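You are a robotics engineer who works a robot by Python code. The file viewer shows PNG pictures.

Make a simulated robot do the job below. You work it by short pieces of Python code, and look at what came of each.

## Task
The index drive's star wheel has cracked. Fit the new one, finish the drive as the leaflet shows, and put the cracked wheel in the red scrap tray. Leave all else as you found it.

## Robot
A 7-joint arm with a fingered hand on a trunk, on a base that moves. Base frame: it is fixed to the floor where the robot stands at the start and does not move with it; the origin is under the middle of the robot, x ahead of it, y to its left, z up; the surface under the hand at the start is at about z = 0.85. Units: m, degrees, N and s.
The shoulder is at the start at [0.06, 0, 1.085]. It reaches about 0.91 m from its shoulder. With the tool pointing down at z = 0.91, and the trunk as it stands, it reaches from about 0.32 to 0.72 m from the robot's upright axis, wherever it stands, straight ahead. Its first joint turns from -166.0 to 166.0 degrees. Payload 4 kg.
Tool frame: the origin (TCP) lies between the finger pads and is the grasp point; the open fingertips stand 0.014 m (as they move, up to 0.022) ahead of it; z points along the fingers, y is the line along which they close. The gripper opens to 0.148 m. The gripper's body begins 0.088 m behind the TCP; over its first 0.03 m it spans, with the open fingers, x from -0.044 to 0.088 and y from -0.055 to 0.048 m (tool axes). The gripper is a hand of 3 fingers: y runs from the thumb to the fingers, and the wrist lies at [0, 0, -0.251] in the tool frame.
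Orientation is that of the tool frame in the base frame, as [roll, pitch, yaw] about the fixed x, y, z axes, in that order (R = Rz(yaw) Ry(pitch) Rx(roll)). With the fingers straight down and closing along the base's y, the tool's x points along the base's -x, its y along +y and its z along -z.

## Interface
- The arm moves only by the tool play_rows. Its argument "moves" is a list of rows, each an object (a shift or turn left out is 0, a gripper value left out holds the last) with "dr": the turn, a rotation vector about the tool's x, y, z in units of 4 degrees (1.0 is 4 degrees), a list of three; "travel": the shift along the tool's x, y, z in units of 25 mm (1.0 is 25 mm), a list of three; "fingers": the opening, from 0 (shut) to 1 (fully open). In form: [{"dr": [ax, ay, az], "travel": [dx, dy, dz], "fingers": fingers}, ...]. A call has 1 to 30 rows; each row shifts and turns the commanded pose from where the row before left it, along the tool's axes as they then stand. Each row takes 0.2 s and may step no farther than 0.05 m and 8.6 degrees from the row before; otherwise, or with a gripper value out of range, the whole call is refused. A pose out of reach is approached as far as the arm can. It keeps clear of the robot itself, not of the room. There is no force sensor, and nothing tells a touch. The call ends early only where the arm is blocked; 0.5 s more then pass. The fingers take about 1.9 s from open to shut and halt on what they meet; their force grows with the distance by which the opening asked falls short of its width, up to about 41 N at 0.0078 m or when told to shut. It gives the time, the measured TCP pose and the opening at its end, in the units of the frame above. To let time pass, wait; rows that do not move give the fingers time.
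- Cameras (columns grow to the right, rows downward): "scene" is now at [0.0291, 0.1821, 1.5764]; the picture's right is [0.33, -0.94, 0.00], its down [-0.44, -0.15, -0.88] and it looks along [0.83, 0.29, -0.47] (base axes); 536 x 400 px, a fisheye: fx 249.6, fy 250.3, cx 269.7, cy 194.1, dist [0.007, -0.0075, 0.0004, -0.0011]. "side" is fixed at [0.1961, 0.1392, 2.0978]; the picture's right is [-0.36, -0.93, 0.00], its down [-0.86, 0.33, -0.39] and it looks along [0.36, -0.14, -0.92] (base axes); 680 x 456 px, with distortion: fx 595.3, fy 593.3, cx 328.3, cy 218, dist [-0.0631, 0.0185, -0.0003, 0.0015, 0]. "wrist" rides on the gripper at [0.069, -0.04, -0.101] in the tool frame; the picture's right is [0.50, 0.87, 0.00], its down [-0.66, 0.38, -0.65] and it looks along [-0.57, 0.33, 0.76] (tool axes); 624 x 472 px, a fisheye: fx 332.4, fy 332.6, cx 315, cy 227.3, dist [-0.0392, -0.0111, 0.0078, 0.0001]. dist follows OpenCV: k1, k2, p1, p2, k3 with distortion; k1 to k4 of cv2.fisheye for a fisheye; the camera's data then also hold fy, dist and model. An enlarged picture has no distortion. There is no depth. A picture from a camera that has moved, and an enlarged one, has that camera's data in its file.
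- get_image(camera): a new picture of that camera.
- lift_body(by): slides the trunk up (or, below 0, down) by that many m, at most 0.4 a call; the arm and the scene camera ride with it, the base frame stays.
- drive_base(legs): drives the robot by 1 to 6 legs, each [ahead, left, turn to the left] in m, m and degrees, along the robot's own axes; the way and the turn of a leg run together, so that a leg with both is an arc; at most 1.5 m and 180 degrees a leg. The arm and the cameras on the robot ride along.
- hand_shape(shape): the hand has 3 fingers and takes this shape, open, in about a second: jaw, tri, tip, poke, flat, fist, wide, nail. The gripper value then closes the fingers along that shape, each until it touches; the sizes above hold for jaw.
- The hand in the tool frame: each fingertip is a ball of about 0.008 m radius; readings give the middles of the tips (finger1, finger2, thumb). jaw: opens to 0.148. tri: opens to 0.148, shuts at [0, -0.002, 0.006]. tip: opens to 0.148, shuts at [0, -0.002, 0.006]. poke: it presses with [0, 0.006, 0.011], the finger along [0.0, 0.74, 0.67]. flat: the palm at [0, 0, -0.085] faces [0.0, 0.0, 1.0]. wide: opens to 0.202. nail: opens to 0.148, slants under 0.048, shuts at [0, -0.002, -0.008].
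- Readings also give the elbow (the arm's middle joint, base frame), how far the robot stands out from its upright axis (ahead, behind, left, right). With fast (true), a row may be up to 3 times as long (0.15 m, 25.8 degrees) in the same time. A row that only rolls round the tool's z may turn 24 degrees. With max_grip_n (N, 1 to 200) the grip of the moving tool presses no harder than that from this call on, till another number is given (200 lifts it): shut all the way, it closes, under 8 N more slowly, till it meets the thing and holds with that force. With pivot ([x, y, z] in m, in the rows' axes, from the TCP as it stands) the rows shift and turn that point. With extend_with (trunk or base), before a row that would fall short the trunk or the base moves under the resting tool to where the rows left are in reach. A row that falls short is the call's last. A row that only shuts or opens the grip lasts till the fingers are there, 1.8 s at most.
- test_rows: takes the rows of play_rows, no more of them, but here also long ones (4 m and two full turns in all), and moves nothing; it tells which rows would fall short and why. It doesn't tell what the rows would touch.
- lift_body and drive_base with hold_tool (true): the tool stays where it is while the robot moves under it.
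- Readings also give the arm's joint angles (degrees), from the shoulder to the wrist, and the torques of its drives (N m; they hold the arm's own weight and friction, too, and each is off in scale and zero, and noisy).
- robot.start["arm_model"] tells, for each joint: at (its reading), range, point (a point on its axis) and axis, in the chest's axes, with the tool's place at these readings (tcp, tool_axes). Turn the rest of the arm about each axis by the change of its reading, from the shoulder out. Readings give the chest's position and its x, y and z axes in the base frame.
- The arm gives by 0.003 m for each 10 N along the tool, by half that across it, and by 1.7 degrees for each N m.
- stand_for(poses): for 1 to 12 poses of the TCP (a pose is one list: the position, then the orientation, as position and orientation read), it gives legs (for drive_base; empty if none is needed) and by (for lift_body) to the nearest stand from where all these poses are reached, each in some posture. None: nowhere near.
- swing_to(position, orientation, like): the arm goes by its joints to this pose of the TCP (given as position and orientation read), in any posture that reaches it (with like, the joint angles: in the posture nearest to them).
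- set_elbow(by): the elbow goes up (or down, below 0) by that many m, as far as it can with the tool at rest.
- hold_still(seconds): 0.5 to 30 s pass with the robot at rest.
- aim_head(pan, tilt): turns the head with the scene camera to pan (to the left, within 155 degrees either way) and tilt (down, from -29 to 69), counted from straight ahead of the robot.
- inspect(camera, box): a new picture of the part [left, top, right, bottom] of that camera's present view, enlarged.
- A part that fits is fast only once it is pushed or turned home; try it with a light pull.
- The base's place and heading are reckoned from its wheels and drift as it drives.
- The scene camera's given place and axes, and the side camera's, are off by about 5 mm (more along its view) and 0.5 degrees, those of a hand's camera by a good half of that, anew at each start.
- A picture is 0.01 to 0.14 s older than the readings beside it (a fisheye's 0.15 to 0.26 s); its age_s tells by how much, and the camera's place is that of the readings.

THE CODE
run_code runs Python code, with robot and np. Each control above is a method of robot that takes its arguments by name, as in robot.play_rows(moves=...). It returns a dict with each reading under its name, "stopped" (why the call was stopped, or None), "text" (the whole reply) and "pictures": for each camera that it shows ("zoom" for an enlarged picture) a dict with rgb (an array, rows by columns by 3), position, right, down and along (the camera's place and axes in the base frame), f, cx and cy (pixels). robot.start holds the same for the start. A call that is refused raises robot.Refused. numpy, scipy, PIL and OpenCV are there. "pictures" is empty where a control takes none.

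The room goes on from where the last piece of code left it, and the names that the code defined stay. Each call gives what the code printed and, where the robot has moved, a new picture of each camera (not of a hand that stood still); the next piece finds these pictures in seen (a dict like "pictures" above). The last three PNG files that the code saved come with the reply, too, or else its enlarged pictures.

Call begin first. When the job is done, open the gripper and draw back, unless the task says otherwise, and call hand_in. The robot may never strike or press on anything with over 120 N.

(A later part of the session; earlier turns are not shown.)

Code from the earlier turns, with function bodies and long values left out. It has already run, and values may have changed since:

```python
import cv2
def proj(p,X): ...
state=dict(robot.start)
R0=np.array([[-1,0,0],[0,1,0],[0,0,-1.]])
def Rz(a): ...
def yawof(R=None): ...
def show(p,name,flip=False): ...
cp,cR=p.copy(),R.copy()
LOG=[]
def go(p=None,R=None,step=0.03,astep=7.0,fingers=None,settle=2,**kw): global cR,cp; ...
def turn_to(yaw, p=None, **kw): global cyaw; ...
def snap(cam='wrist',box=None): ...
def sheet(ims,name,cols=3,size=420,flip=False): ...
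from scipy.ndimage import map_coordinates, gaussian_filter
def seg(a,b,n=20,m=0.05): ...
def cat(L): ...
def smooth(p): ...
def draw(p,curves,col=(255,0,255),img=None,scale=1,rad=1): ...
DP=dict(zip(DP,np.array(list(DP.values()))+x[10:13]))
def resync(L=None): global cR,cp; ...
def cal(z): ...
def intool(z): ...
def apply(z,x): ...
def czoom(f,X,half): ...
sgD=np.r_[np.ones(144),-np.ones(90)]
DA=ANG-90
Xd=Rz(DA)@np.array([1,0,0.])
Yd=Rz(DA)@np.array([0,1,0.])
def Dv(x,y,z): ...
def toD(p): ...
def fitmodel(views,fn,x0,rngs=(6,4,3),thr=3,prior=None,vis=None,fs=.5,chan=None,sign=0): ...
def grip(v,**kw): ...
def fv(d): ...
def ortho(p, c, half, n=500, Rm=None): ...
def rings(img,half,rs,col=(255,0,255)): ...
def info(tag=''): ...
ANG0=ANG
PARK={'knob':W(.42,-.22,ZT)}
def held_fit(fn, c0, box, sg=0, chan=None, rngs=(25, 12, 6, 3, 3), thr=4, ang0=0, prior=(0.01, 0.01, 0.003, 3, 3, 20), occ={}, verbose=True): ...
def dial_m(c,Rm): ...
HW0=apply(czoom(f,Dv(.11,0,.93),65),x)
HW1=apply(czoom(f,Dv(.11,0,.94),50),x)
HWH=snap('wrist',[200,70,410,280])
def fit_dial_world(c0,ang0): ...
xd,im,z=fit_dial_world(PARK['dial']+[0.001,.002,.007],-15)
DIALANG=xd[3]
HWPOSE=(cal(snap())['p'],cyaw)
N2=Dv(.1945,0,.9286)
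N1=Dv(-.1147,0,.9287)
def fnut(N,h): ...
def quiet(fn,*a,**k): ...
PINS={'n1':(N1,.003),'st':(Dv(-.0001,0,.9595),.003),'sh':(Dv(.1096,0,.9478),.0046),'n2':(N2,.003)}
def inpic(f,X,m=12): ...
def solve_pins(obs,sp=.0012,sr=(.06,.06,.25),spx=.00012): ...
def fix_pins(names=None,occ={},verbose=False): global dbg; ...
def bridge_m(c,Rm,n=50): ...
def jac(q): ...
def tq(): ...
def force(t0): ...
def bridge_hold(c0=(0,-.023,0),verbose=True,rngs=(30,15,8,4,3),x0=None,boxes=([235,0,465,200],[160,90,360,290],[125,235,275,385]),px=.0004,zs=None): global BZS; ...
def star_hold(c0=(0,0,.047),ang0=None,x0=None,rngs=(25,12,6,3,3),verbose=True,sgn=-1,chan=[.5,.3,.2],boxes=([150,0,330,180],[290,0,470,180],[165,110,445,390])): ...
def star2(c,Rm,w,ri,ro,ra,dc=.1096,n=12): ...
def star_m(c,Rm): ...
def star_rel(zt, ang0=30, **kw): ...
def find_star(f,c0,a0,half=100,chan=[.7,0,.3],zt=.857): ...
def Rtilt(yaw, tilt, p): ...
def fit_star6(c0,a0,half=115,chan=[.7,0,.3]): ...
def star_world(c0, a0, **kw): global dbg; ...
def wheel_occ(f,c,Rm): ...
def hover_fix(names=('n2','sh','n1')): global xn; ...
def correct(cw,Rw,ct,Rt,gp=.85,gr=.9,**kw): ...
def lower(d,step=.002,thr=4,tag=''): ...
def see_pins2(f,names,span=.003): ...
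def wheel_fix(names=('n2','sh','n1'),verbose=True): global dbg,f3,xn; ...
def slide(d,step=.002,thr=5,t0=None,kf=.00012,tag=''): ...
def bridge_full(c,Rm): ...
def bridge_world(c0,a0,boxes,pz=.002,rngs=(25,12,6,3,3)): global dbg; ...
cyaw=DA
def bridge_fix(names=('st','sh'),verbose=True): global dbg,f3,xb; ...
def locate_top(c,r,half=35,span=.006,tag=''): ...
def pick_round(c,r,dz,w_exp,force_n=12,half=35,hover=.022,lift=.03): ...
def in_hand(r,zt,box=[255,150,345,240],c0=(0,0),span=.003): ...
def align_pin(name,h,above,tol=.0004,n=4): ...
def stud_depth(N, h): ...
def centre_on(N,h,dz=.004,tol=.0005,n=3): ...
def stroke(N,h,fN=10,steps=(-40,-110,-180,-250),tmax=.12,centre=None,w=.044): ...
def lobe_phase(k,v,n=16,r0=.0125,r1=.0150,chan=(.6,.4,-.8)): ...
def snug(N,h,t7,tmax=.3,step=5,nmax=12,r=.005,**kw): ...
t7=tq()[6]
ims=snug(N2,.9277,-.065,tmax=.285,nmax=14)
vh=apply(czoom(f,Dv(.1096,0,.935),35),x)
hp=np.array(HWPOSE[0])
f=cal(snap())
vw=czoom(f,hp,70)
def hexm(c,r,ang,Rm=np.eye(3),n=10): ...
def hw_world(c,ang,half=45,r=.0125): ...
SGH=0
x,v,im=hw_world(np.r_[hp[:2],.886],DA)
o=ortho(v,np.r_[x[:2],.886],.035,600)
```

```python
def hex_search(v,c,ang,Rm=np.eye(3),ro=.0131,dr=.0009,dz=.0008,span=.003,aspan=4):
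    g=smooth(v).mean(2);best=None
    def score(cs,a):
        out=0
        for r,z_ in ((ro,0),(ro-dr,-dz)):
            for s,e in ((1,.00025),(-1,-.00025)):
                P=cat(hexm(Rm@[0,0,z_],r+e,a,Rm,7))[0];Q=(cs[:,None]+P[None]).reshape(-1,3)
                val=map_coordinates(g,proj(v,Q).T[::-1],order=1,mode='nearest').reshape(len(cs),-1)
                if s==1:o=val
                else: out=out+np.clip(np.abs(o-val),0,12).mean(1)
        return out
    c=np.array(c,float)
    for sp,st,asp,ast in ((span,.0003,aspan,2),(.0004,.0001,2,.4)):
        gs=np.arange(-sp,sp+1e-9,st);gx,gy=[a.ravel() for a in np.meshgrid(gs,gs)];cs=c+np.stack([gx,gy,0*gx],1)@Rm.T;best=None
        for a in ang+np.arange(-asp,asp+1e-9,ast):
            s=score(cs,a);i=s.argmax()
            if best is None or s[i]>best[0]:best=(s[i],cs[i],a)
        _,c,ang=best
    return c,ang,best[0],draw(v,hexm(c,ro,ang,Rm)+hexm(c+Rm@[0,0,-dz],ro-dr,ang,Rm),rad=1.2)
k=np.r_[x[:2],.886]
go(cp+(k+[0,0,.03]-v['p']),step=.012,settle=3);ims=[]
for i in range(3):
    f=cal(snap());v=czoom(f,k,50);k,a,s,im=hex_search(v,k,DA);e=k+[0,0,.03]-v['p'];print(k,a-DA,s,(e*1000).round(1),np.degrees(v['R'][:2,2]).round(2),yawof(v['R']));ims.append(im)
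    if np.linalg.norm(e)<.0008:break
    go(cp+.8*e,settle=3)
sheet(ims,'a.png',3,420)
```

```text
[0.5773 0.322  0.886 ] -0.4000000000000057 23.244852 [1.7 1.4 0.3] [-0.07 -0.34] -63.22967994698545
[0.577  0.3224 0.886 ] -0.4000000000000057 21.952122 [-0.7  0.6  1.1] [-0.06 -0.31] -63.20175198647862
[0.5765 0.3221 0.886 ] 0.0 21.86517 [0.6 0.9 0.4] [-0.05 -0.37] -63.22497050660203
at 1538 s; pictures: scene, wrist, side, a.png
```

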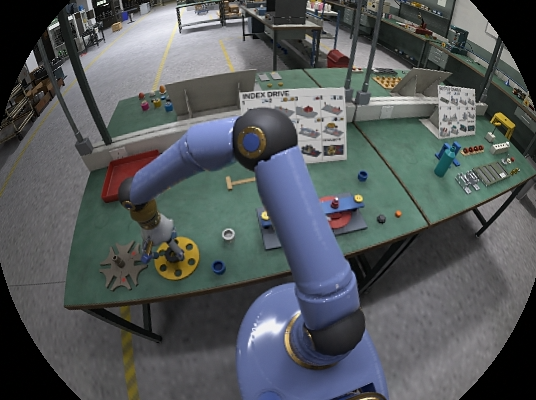

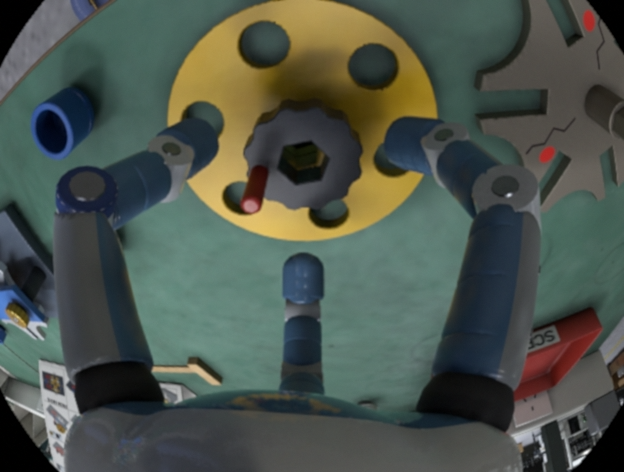

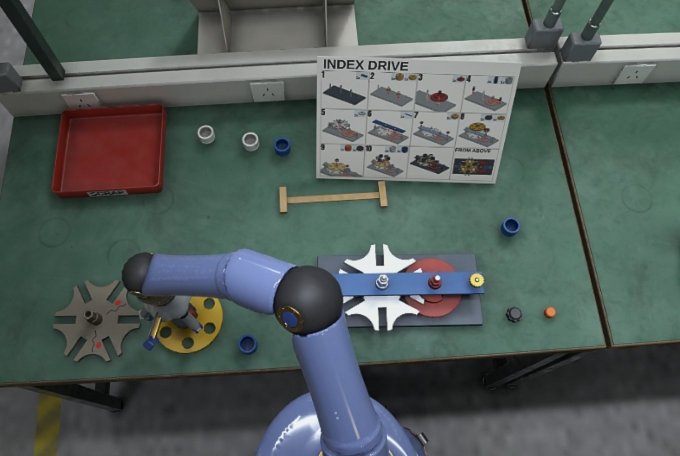

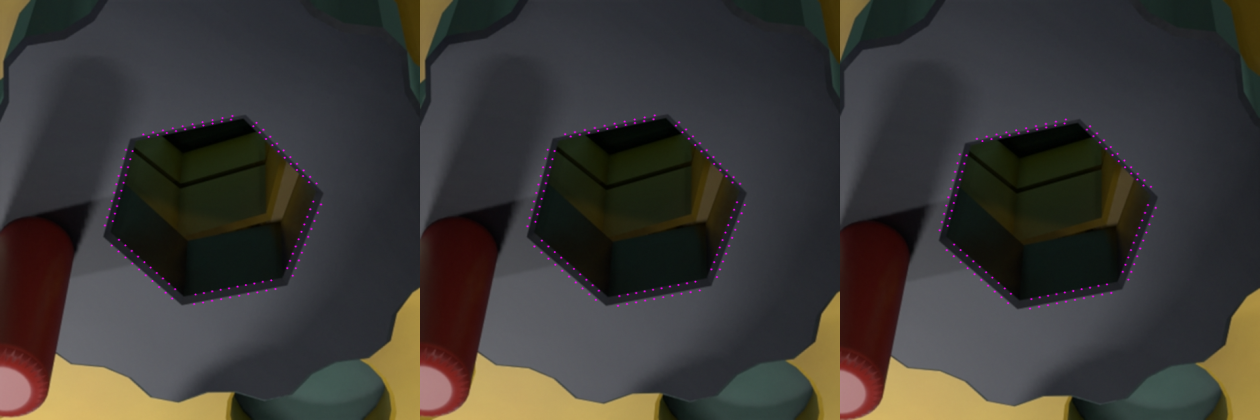

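```python
go(cp+np.r_[.7*e[:2],e[2]])
ok=quiet(slide,.0275,step=.005,thr=3,kf=0)
f=cal(snap());v=czoom(f,k,55);k,a,s,im=hex_search(v,k,DA);e=k+[0,0,.0022]-v['p'];print(ok,(e*1000).round(1));ims=[im]
assert ok and np.linalg.norm(e)<.003
if np.linalg.norm(e)>.0007: go(cp+.8*e,settle=3)
grip(0,max_grip_n=15);print(state['grip_width'],state['fingertips'])
t0=tq();go(cp+[0,0,.012],step=.003);print(force(t0),state['grip_width']);go(cp+[0,0,.03],step=.008)
def hw_hold(zt=.0022):
    v=intool(snap('wrist',[245,135,360,250]));F=R0.T
    c,a,s,im=hex_search(v,[0,0,zt],DA+63,Rm=F,aspan=6);print('held',(c*1000).round(2),'ang',a,'score %.1f'%s);return c,a,im
hc,ha,im=hw_hold();ims.append(im);sheet(ims,'a.png',2,500)
```

```text
True [-0.7 -1.5 -2. ]
0.0507 [[0.0286, 0.0168, 0.0047], [-0.0292, 0.0158, 0.0054], [0.0001, -0.031, 0.0056]]
[ 0.38 -0.19  1.43 -0.02] 0.0507
held [-0.8  1.4  2.2] ang -47.91915012535004 score 22.6
at 1548 s; pictures: scene, wrist, side, a.png
```

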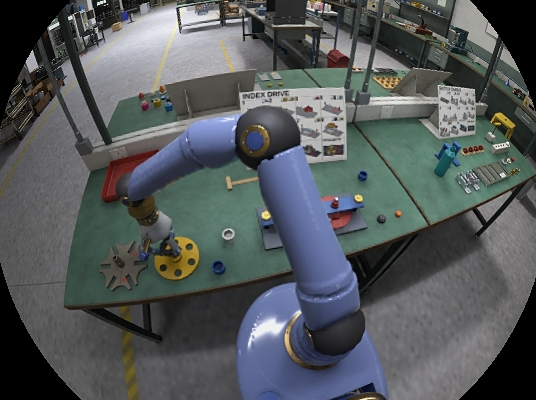

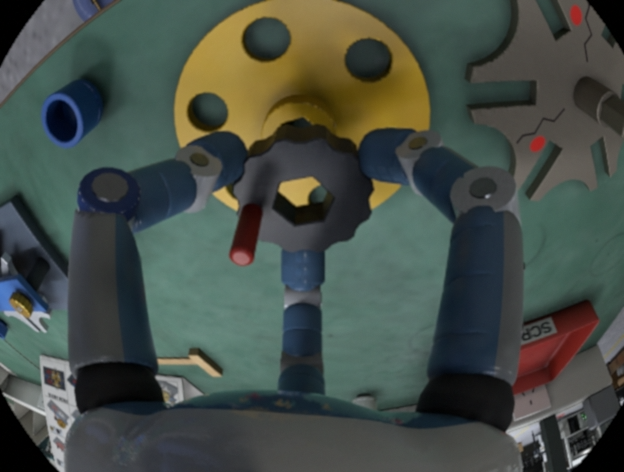

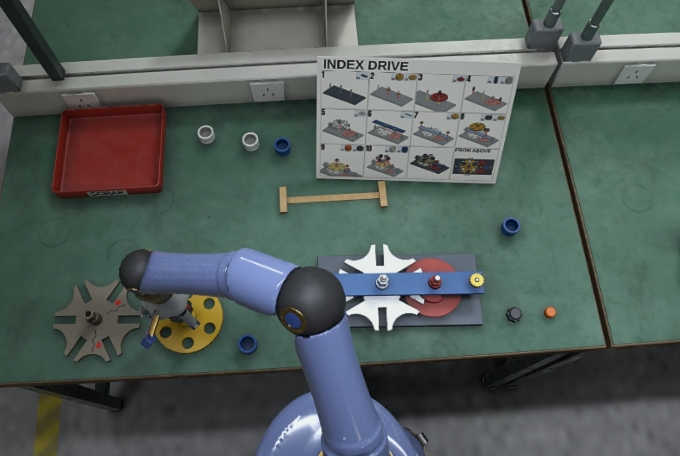

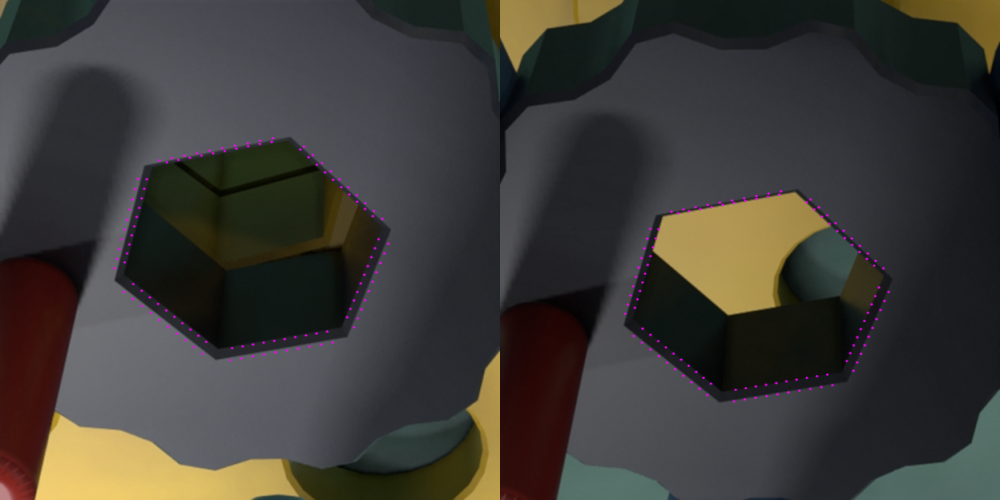

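```python
go(np.r_[cp[:2],1.02],step=.02,settle=0);turn_to(-62.3,Dv(.1096,0,1.02),step=.025);go(Dv(.1096,0,.985));info()
PINS['m2']=(np.r_[N2[:2],.9287],.003);PINS['m1']=(np.r_[N1[:2],.9287],.003)
hc,ha,im=hw_hold()
f=cal(snap());show(draw(f,[np.array([a[0] for a in PINS.values()])],scale=2,rad=3),'a.png')
```

```text
lag [0.7 2.2 1.3] dyaw -0.1 w 0.0508 tq [0.48, -15.71, 3.87, -6.42, 0.14, -0.08, -0.09] q7 -46.1
held [-1.   1.2  2.2] ang -47.91915012535004 score 21.9
at 1555 s; pictures: scene, wrist, side, a.png
```

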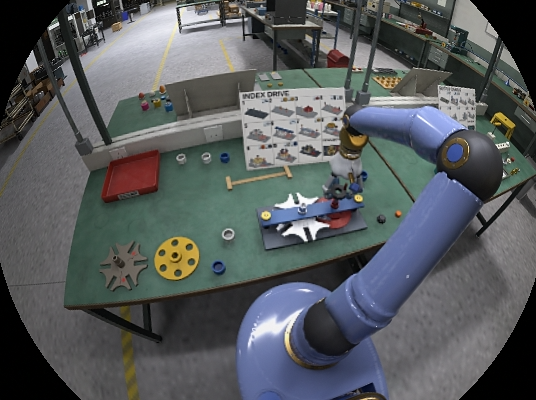

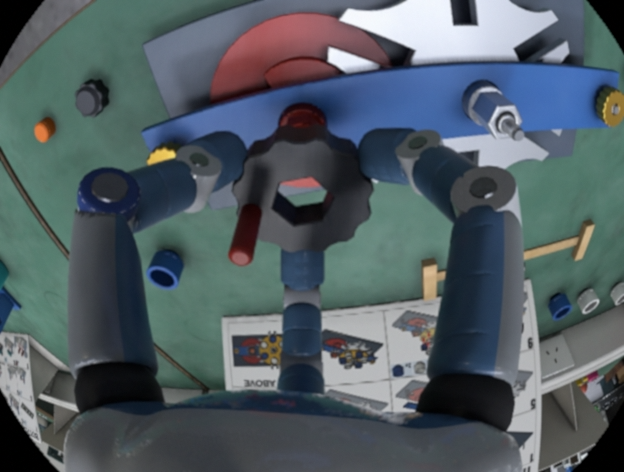

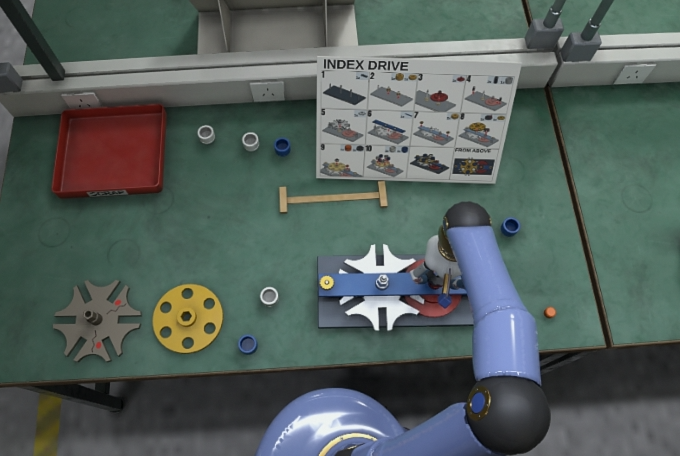

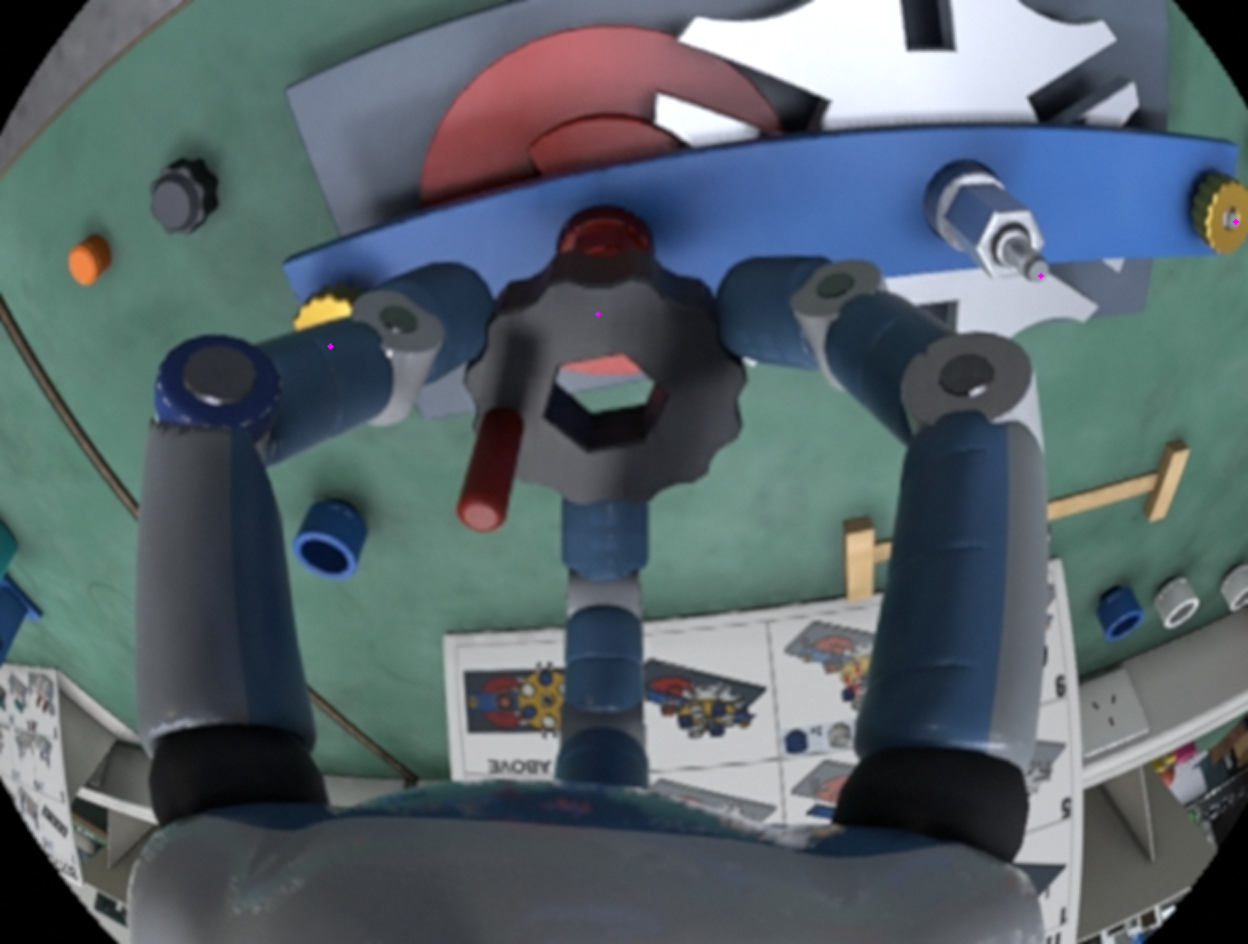

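```python
f=cal(snap());o=see_pins2(f,['st'],.005);x3,r=solve_pins(o);f3=apply(f,x3)
e=Dv(.1096,0,.97)-(f3['p']+np.r_[(f3['R']@hc)[:2],0]);print(e*1000);ims=[o['st'][3]]
go(cp+e,step=.005)
tH=tq();ok=slide(.016,step=.004,thr=3,t0=tH)
for i in range(4):
    hc,ha,im=hw_hold();f=cal(snap());o=see_pins2(f,['sh'],.004);v,X=o['sh'][:2]
    e=X+[0,0,.0055]-(v['p']+np.r_[(v['R']@hc)[:2],0]);print(' e',(e*1000).round(2),'tilt',np.degrees(v['R'][:2,2]).round(2),'ang',yawof(v['R'])+ha-DA)
    if np.linalg.norm(e[:2])<.0004 or np.linalg.norm(e[:2])>.004 or i==3: break
    go(cp+.8*e,settle=3)
sheet(ims+[im,o['sh'][3]],'a.png',3,420)
```

```text
[ -3.0643  -2.3256 -16.6696]
 z 0.9643 read 0.9664 [ 0.05  0.19 -0.39  0.02]
 z 0.9603 read 0.9610 [ 0.15 -0.04 -0.11  0.03]
 z 0.9563 read 0.9560 [ 0.13  0.05 -0.09  0.01]
 z 0.9523 read 0.9523 [ 0.03  0.22 -0.53 -0.02]
held [-0.8  1.1  2.2] ang -48.31915012535005 score 22.5
 e [1.53 0.05 0.98] tilt [-0.08 -0.28] ang -0.5129095364532787
held [-0.8  1.2  2.2] ang -48.71915012535005 score 22.7
 e [ 0.1   0.2  -0.58] tilt [-0.04 -0.24] ang -0.8866917121644917
at 1560 s; pictures: scene, wrist, side, a.png
```

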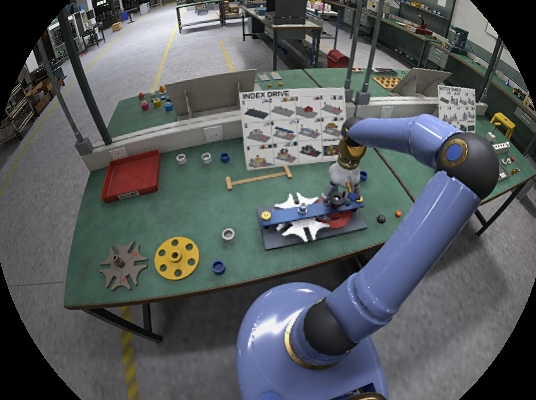

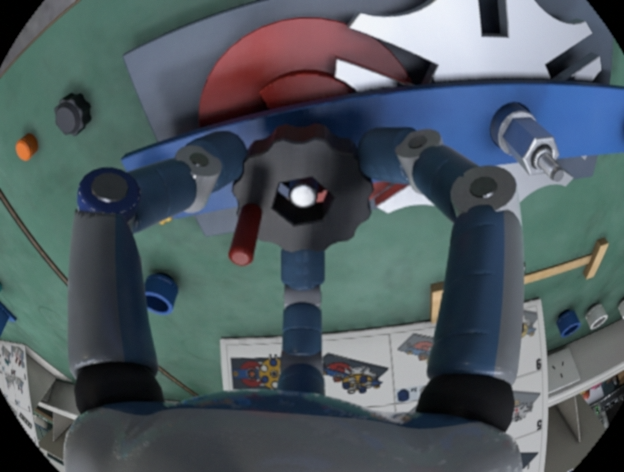

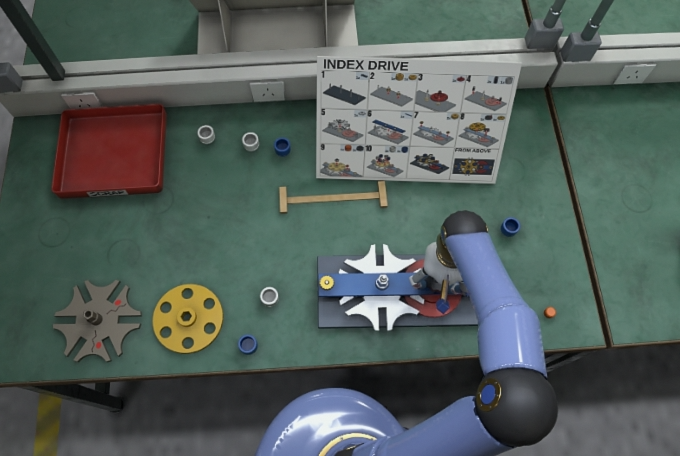

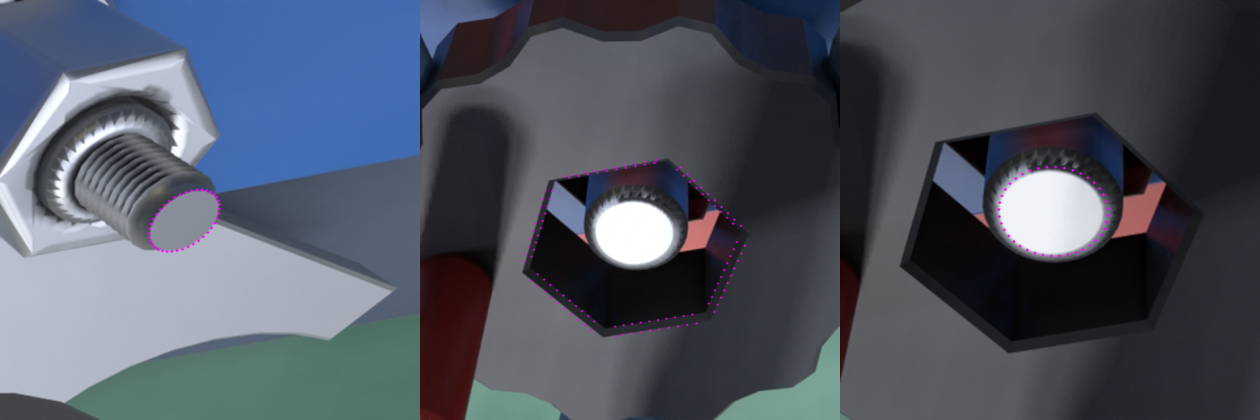

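```python
turn_to(cyaw+.6)
ok=slide(.021,step=.0015,thr=4.5,t0=tH)
hc,ha,im=hw_hold();f=cal(snap());show(czoom(f,Dv(.1096,0,.935),60),'a.png');print(f['p'])
```

```text
z 0.9516 read 0.9518 [ 0.28  0.6  -2.49 -0.02]
 z 0.9501 read 0.9515 [ 0.07  0.14 -0.43  0.01]
 z 0.9486 read 0.9486 [ 0.12  0.13 -0.26  0.01]
 z 0.9471 read 0.9465 [-0.15  0.5   0.39  0.01]
 z 0.9456 read 0.9458 [-0.3   0.47  0.06  0.01]
 z 0.9441 read 0.9450 [-0.15  1.78 -0.11  0.03]
 z 0.9426 read 0.9439 [-0.02  0.82 -0.41  0.  ]
 z 0.9411 read 0.9415 [0.69 0.45 0.06 0.03]
 z 0.9396 read 0.9401 [-0.08  0.31 -0.73  0.01]
 z 0.9381 read 0.9384 [ 0.01  2.72 -0.59  0.  ]
 z 0.9366 read 0.9379 [ 0.11  1.2  -0.68  0.01]
 z 0.9351 read 0.9344 [0.02 0.13 0.69 0.02]
 z 0.9336 read 0.9339 [0.19 0.33 2.6  0.02]
 z 0.9321 read 0.9347 [ 0.08 -1.76  7.2   0.02]
contact
held [-0.9  1.2  2.2] ang -47.119150125350046 score 19.0
[ 0.4469 -0.1904  0.9344]
at 1571 s; pictures: scene, wrist, side, a.png
```

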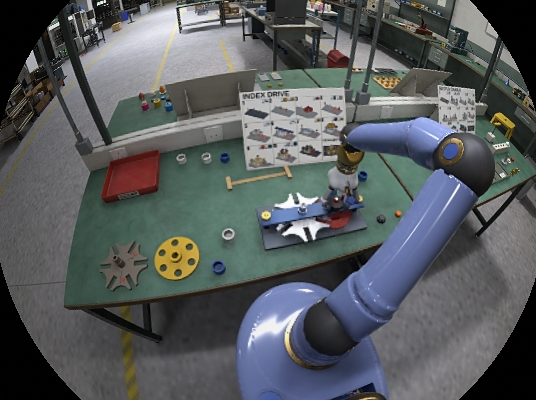

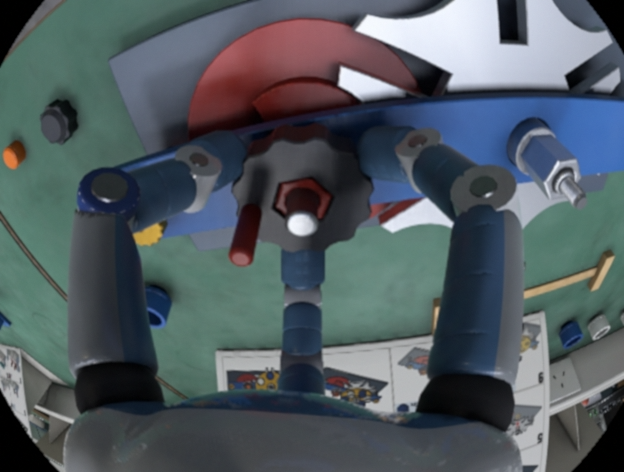

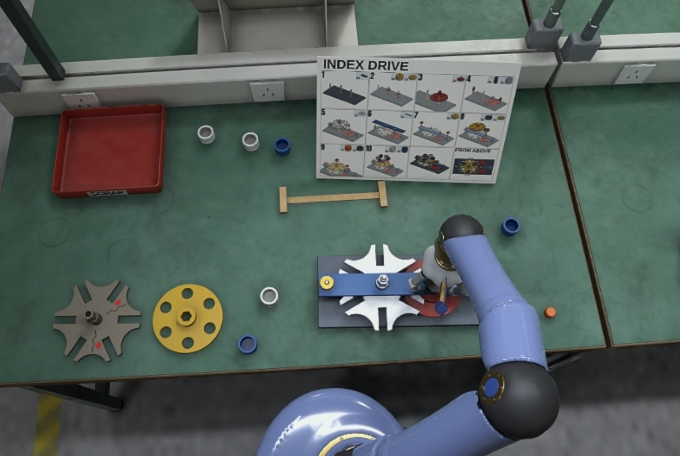

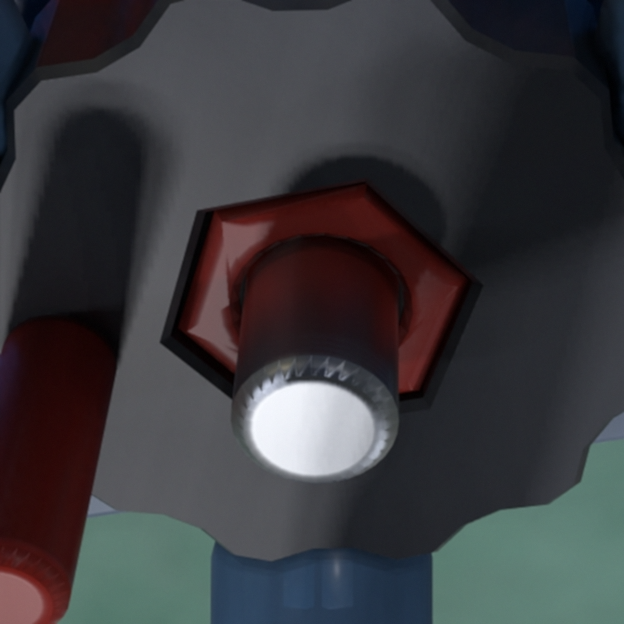

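```python
go(cp+[0,0,.002],settle=1);grip(fv(.072));go(cp+[0,0,.03],step=.006);LOG.clear()
go(cp+[0,0,.05]);go(cp+[0,0,.005]);go(cp+[0,0,.005]);resync()
f=cal(snap());imh=czoom(f,Dv(.1096,0,.935),45)
turn_to(-50,Dv(0,0,1.03));z_,f,x=fix_pins(['st','m1','sh'],verbose=True);vs=apply(czoom(f,Dv(0,0,.945),30),x)
dp=np.array(PARK['dial']);turn_to(-45.5,np.r_[dp[:2],1.03],settle=0);grip(fv(.06));go(np.r_[dp[:2],.97]);info()
print(xd,DP)
xd,im,z=fit_dial_world(np.r_[dp[:2],xd[2]],DIALANG)
f=cal(snap());vd=czoom(f,np.r_[xd[:2],xd[2]+.0134],40)
sheet([imh,vs,ortho(vs,Dv(0,0,.9425),.02,500),im,vd,ortho(vd,np.r_[xd[:2],xd[2]+.0134],.025,500,Rz(xd[3]-90))],'a.png',3,420)
```

```text
resync 3 [1.9042 2.3593 0.4863] [-0.2709  0.0813 -0.0003]
  pins ['st'] res [0.01 0.02] x [-0.65 -2.78  0.01] [-0.01  0.   -0.  ]
 lag [-2.4 -0.3  2.2] dyaw 0.1 w 0.0606 tq [0.55, -19.87, 4.5, -6.13, 0.16, -0.09, -0.08] q7 10.2
[  0.5746   0.3206   0.8563 -15.6046] {'Rr': np.float64(0.07475239111978402), 'rp': np.float64(0.05388690649183126), 'rh': np.float64(0.012320546422036775)}
fit n 180 med 0.15 inl 1.00 [  0.5745   0.3203   0.8573 -15.5426]
at 1583 s; pictures: scene, wrist, side, a.png
```

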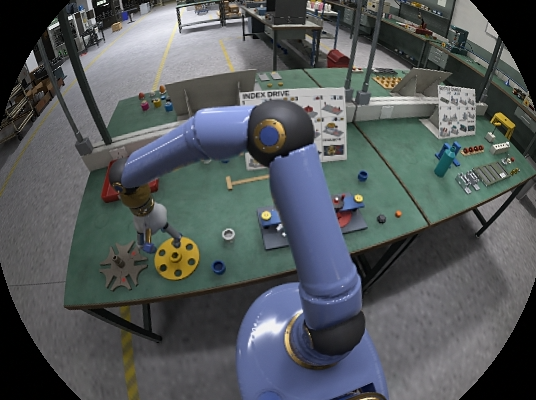

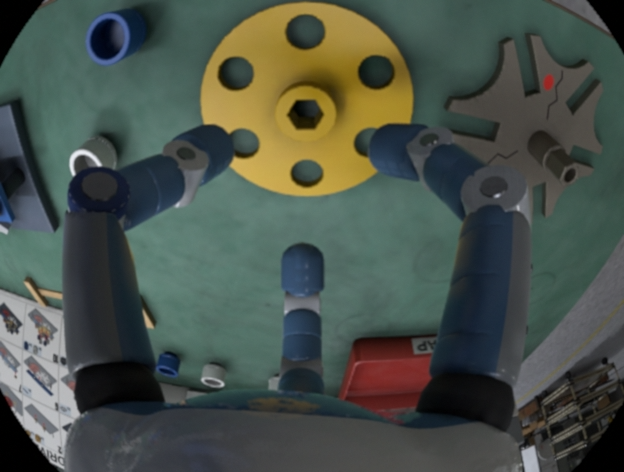

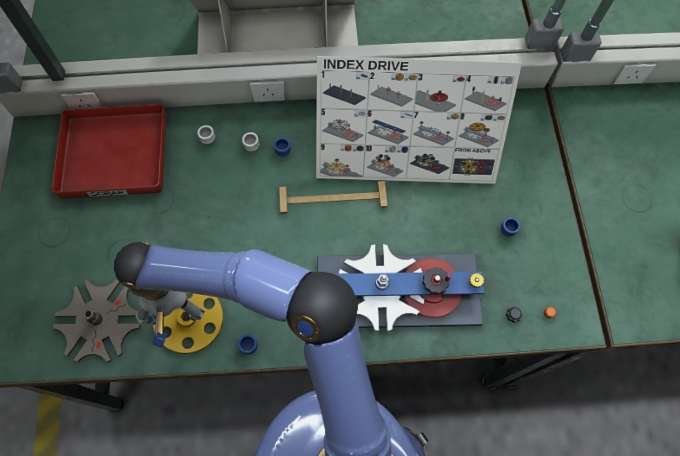

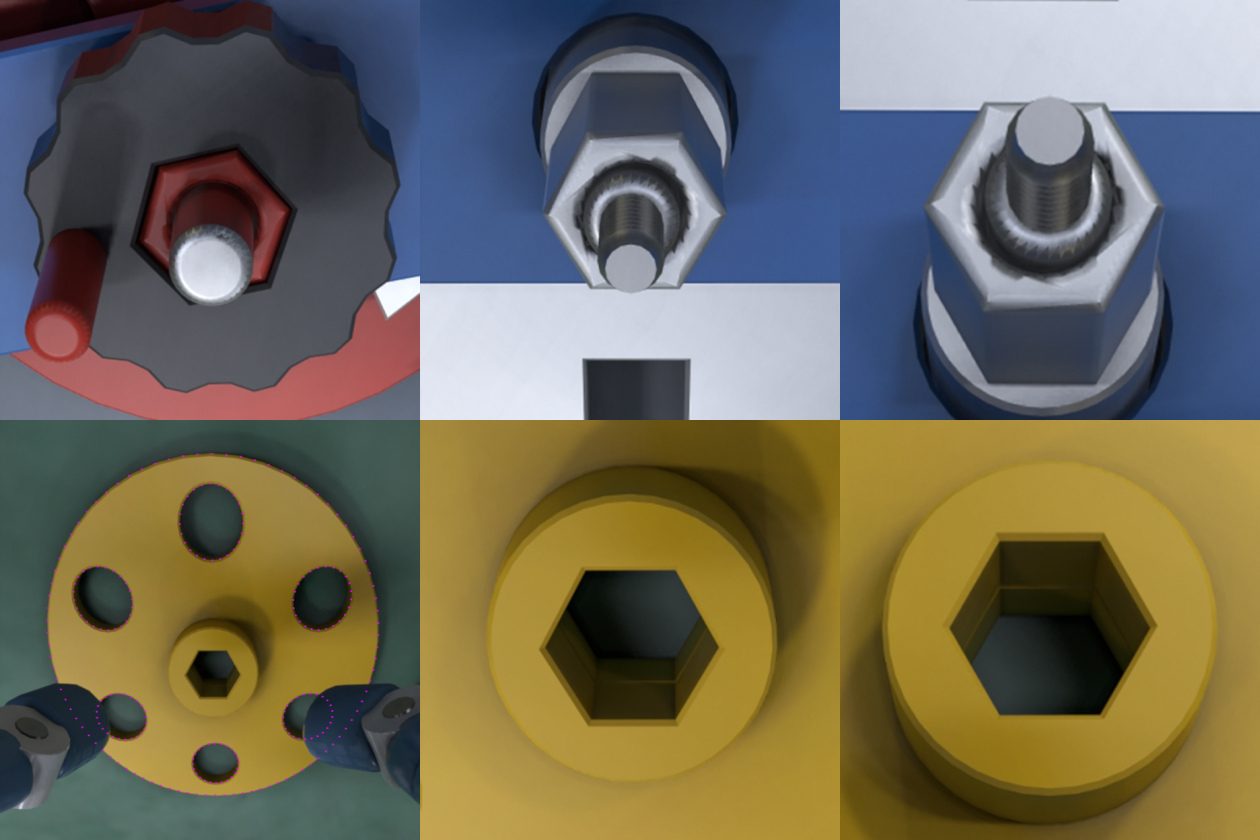

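```python
k=np.r_[xd[:2],.8702];a=xd[3]+30
go(cp+(k+[0,0,.028]-z['p']),step=.012,settle=3);ims=[]
for i in range(3):
    f=cal(snap());v=czoom(f,k,50);k,a,s,im=hex_search(v,k,a);e=k+[0,0,.028]-v['p'];print(k,a-30,s,(e*1000).round(1),np.degrees(v['R'][:2,2]).round(2),yawof(v['R']))
    if np.linalg.norm(e)<.0008:break
    go(cp+.8*e,settle=3)
ims.append(im)
ok=quiet(slide,.0232,step=.005,thr=3,kf=0)
f=cal(snap());v=czoom(f,k,55);k,a,s,im=hex_search(v,k,a);e=k+[0,0,.0046]-v['p'];print(ok,(e*1000).round(1));ims.append(im)
assert ok and np.linalg.norm(e)<.003
if np.linalg.norm(e)>.0007: go(cp+.8*e,settle=3)
grip(0,max_grip_n=22);print(state['grip_width'],state['fingertips'])
t0=tq();go(cp+[0,0,.012],step=.003);print(force(t0),state['grip_width']);go(cp+[0,0,.03],step=.008)
def dial_hold(verbose=True):
    return held_fit(dial_m,[0,0,.0175],[135,0,475,340],sgD,[.6,.6,-.5],ang0=30,verbose=verbose)
c,Rm,im=dial_hold();ims.append(im);sheet(ims,'a.png',3,420)
```

```text
[0.5767 0.3199 0.8702] -15.54262302797159 22.95572 [-0.   0.1  1.2] [-0.15  0.34] -45.46599066171681
[0.5758 0.3189 0.8702] -15.54262302797159 23.72961 [ 0.3 -0.  -1.4] [-0.11  0.31] -45.44787597937559
[0.5755 0.32   0.8702] -15.94262302797159 22.135675 [-0.1  0.9  1.3] [-0.09  0.33] -45.44287370830477
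True [ 0.6 -1.8 -1.9]
0.0407 [[0.0264, 0.015, 0.0059], [-0.0247, 0.0151, 0.005], [0.0004, -0.0277, 0.0058]]
[-1.79  0.82 -9.1   0.03] 0.0365
held n 141 med 0.18 c [ 1.78 -0.53 19.28] tilt [-0.63 -0.77] ang 30.06
at 1596 s; pictures: scene, wrist, side, a.png
```

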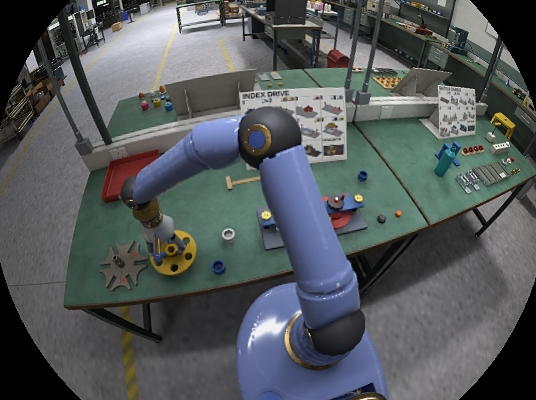

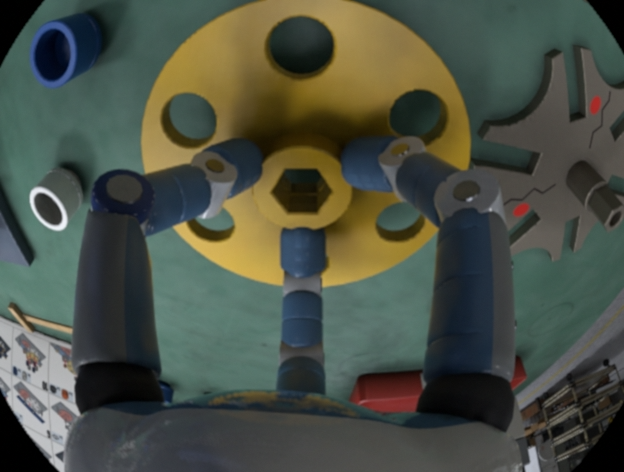

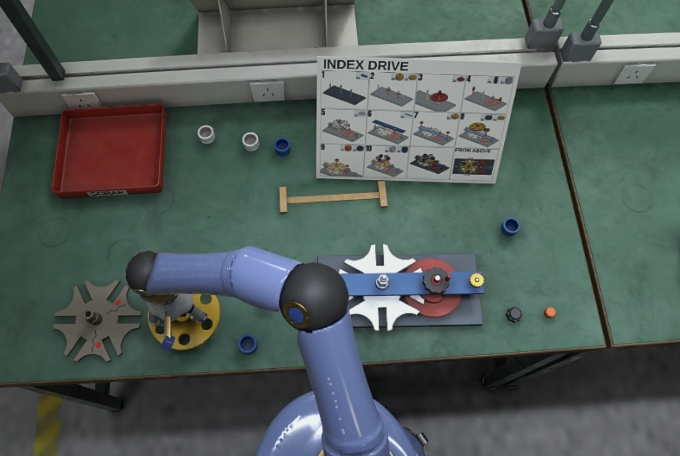

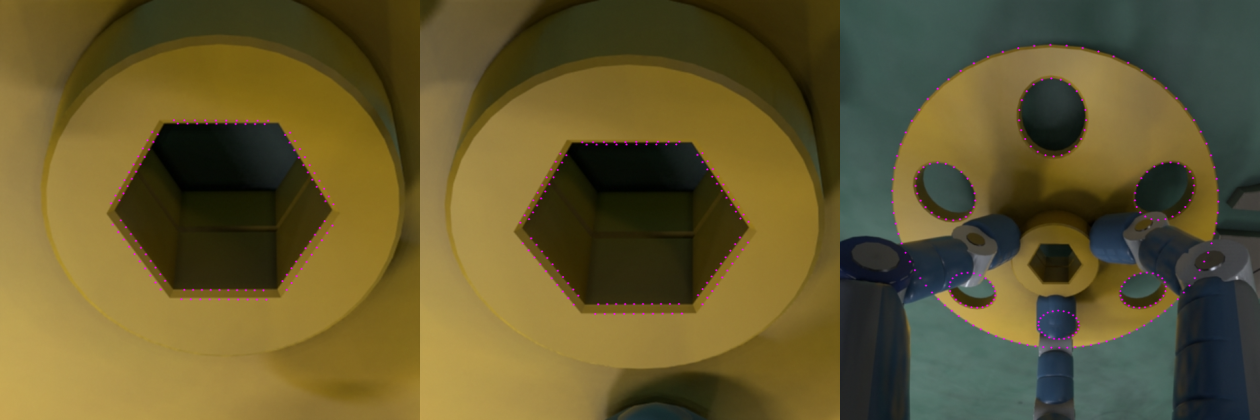

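```python
go(np.r_[cp[:2],1.02],step=.02,settle=0);turn_to(-50.2,Dv(0,0,1.02),step=.025);go(Dv(0,0,1.0));info()
def dial_fix2(names,verbose=True):
    global dbg,f3
    c,Rm,im=dial_hold(verbose)
    f=cal(snap());o=see_pins2(f,names,.005);x3,r=solve_pins(o);f3=apply(f,x3);dbg=[a[3] for a in o.values()]+[im]
    cw=f3['p']+f3['R']@(c+Rm@[0,0,-.007]);Rw=f3['R']@Rm
    print(' pins',list(o),r.round(2),'x',(x3[:3]*1000).round(1),np.degrees(x3[3:]).round(2),'| bottom',(toD(cw)*1000).round(2),'tilt',np.degrees([Rw[:,2]@Xd,Rw[:,2]@Yd]).round(2),'ang %.2f'%(np.degrees(np.arctan2(Rw[1,0],Rw[0,0]))-ANG0))
    return cw,Rw
f=cal(snap());show(draw(f,[np.array([a[0] for a in PINS.values()])],scale=2,rad=3),'a.png');c,Rm,im=dial_hold()
```

```text
lag [-1.8 -0.5 -1.9] dyaw -0.2 w 0.0365 tq [0.12, -12.75, 3.59, -7.83, 0.08, 0.03, -0.05] q7 -45.0
held n 135 med 0.20 c [ 1.59 -0.11 19.41] tilt [-0.28 -0.64] ang 30.01
at 1603 s; pictures: scene, wrist, side, a.png
```

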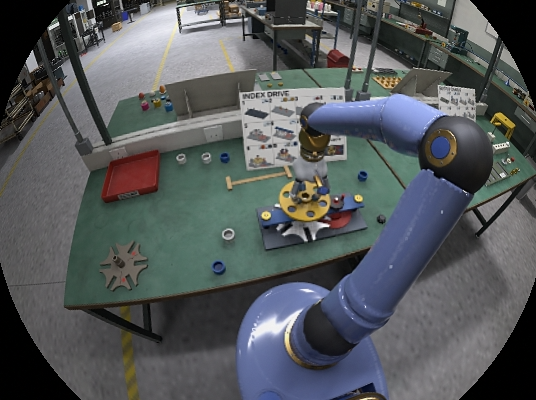

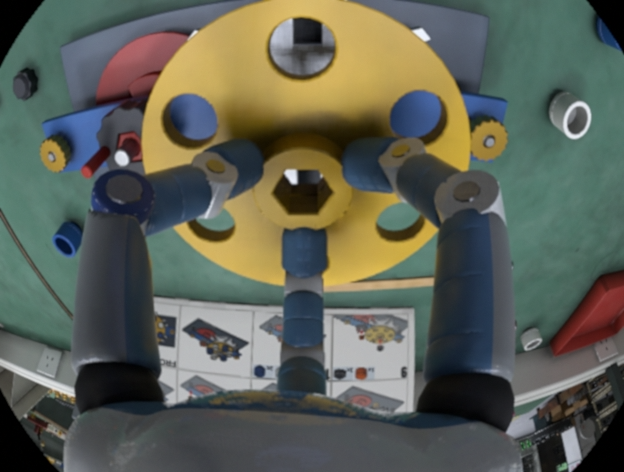

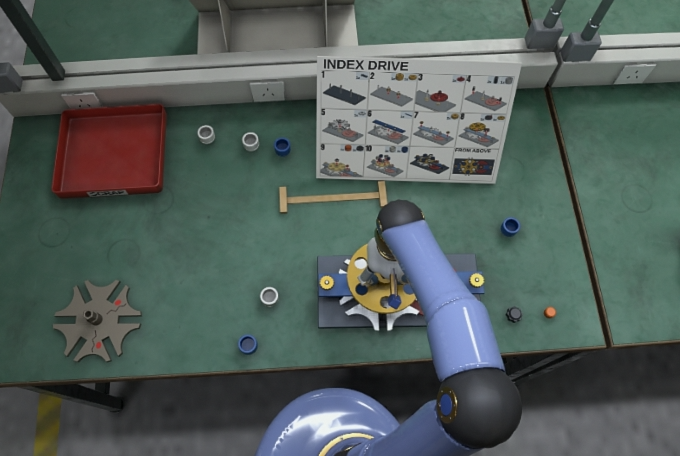

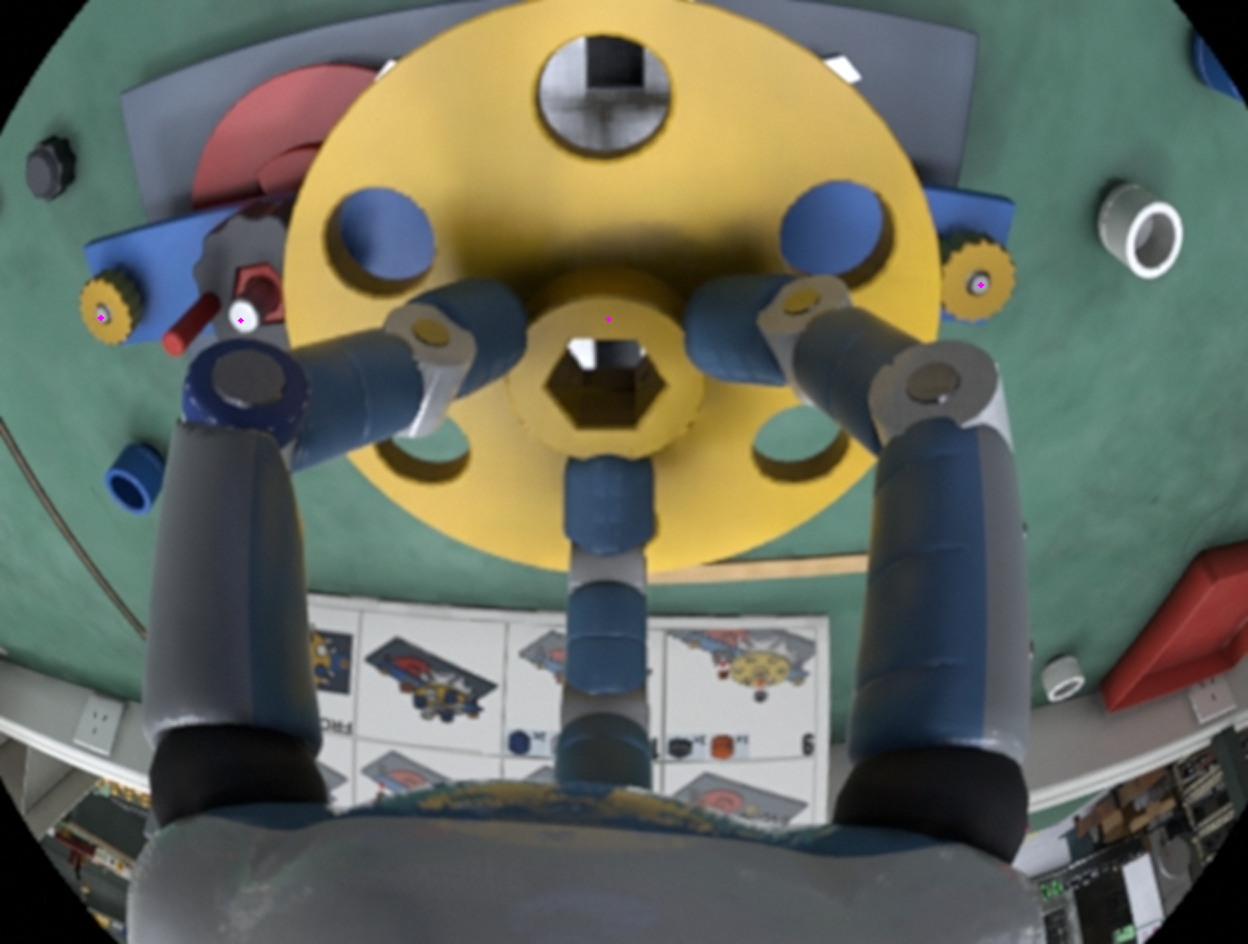

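```python
cw,Rw=dial_fix2(['m1','m2']);ims=dbg[:2]
correct(cw,Rw,Dv(0,0,.964),Rz(ANG0-.3),step=.005)
cw,Rw=dial_fix2(['m1','m2'])
assert np.linalg.norm(toD(cw)[:2])<.003
correct(cw,Rw,Dv(0,0,.9475),Rz(ANG0-.3),step=.004,gp=.95,gr=.6)
cw,Rw=dial_fix2(['m1','m2']);sheet(ims+dbg+[snap('wrist',[255,140,345,230])],'a.png',3,420)
```

```text
held n 135 med 0.21 c [ 1.59 -0.11 19.41] tilt [-0.28 -0.63] ang 30.00
 pins ['m1', 'm2'] [ 0.01 -0.01 -0.    0.01] x [-0.4 -0.5  0.4] [-0.01  0.01  0.18] | bottom [ -0.11  -3.32 971.88] tilt [-0.11 -0.44] ang -0.10
held n 134 med 0.19 c [ 1.59 -0.11 19.41] tilt [-0.27 -0.63] ang 30.00
 pins ['m1', 'm2'] [ 0.01 -0.01 -0.    0.01] x [-0.5 -0.5  0.4] [-0.01  0.01  0.14] | bottom [  0.3   -0.82 965.7 ] tilt [-0.12 -0.41] ang -0.10
held n 130 med 0.14 c [ 1.57 -0.12 19.39] tilt [-0.26 -0.59] ang 30.01
 pins ['m1', 'm2'] [ 0.   -0.01  0.    0.01] x [-0.4 -0.   0.3] [-0.01  0.    0.05] | bottom [  1.     0.5  949.77] tilt [ 0.14 -0.19] ang -0.36
at 1606 s; pictures: scene, wrist, side, a.png
```

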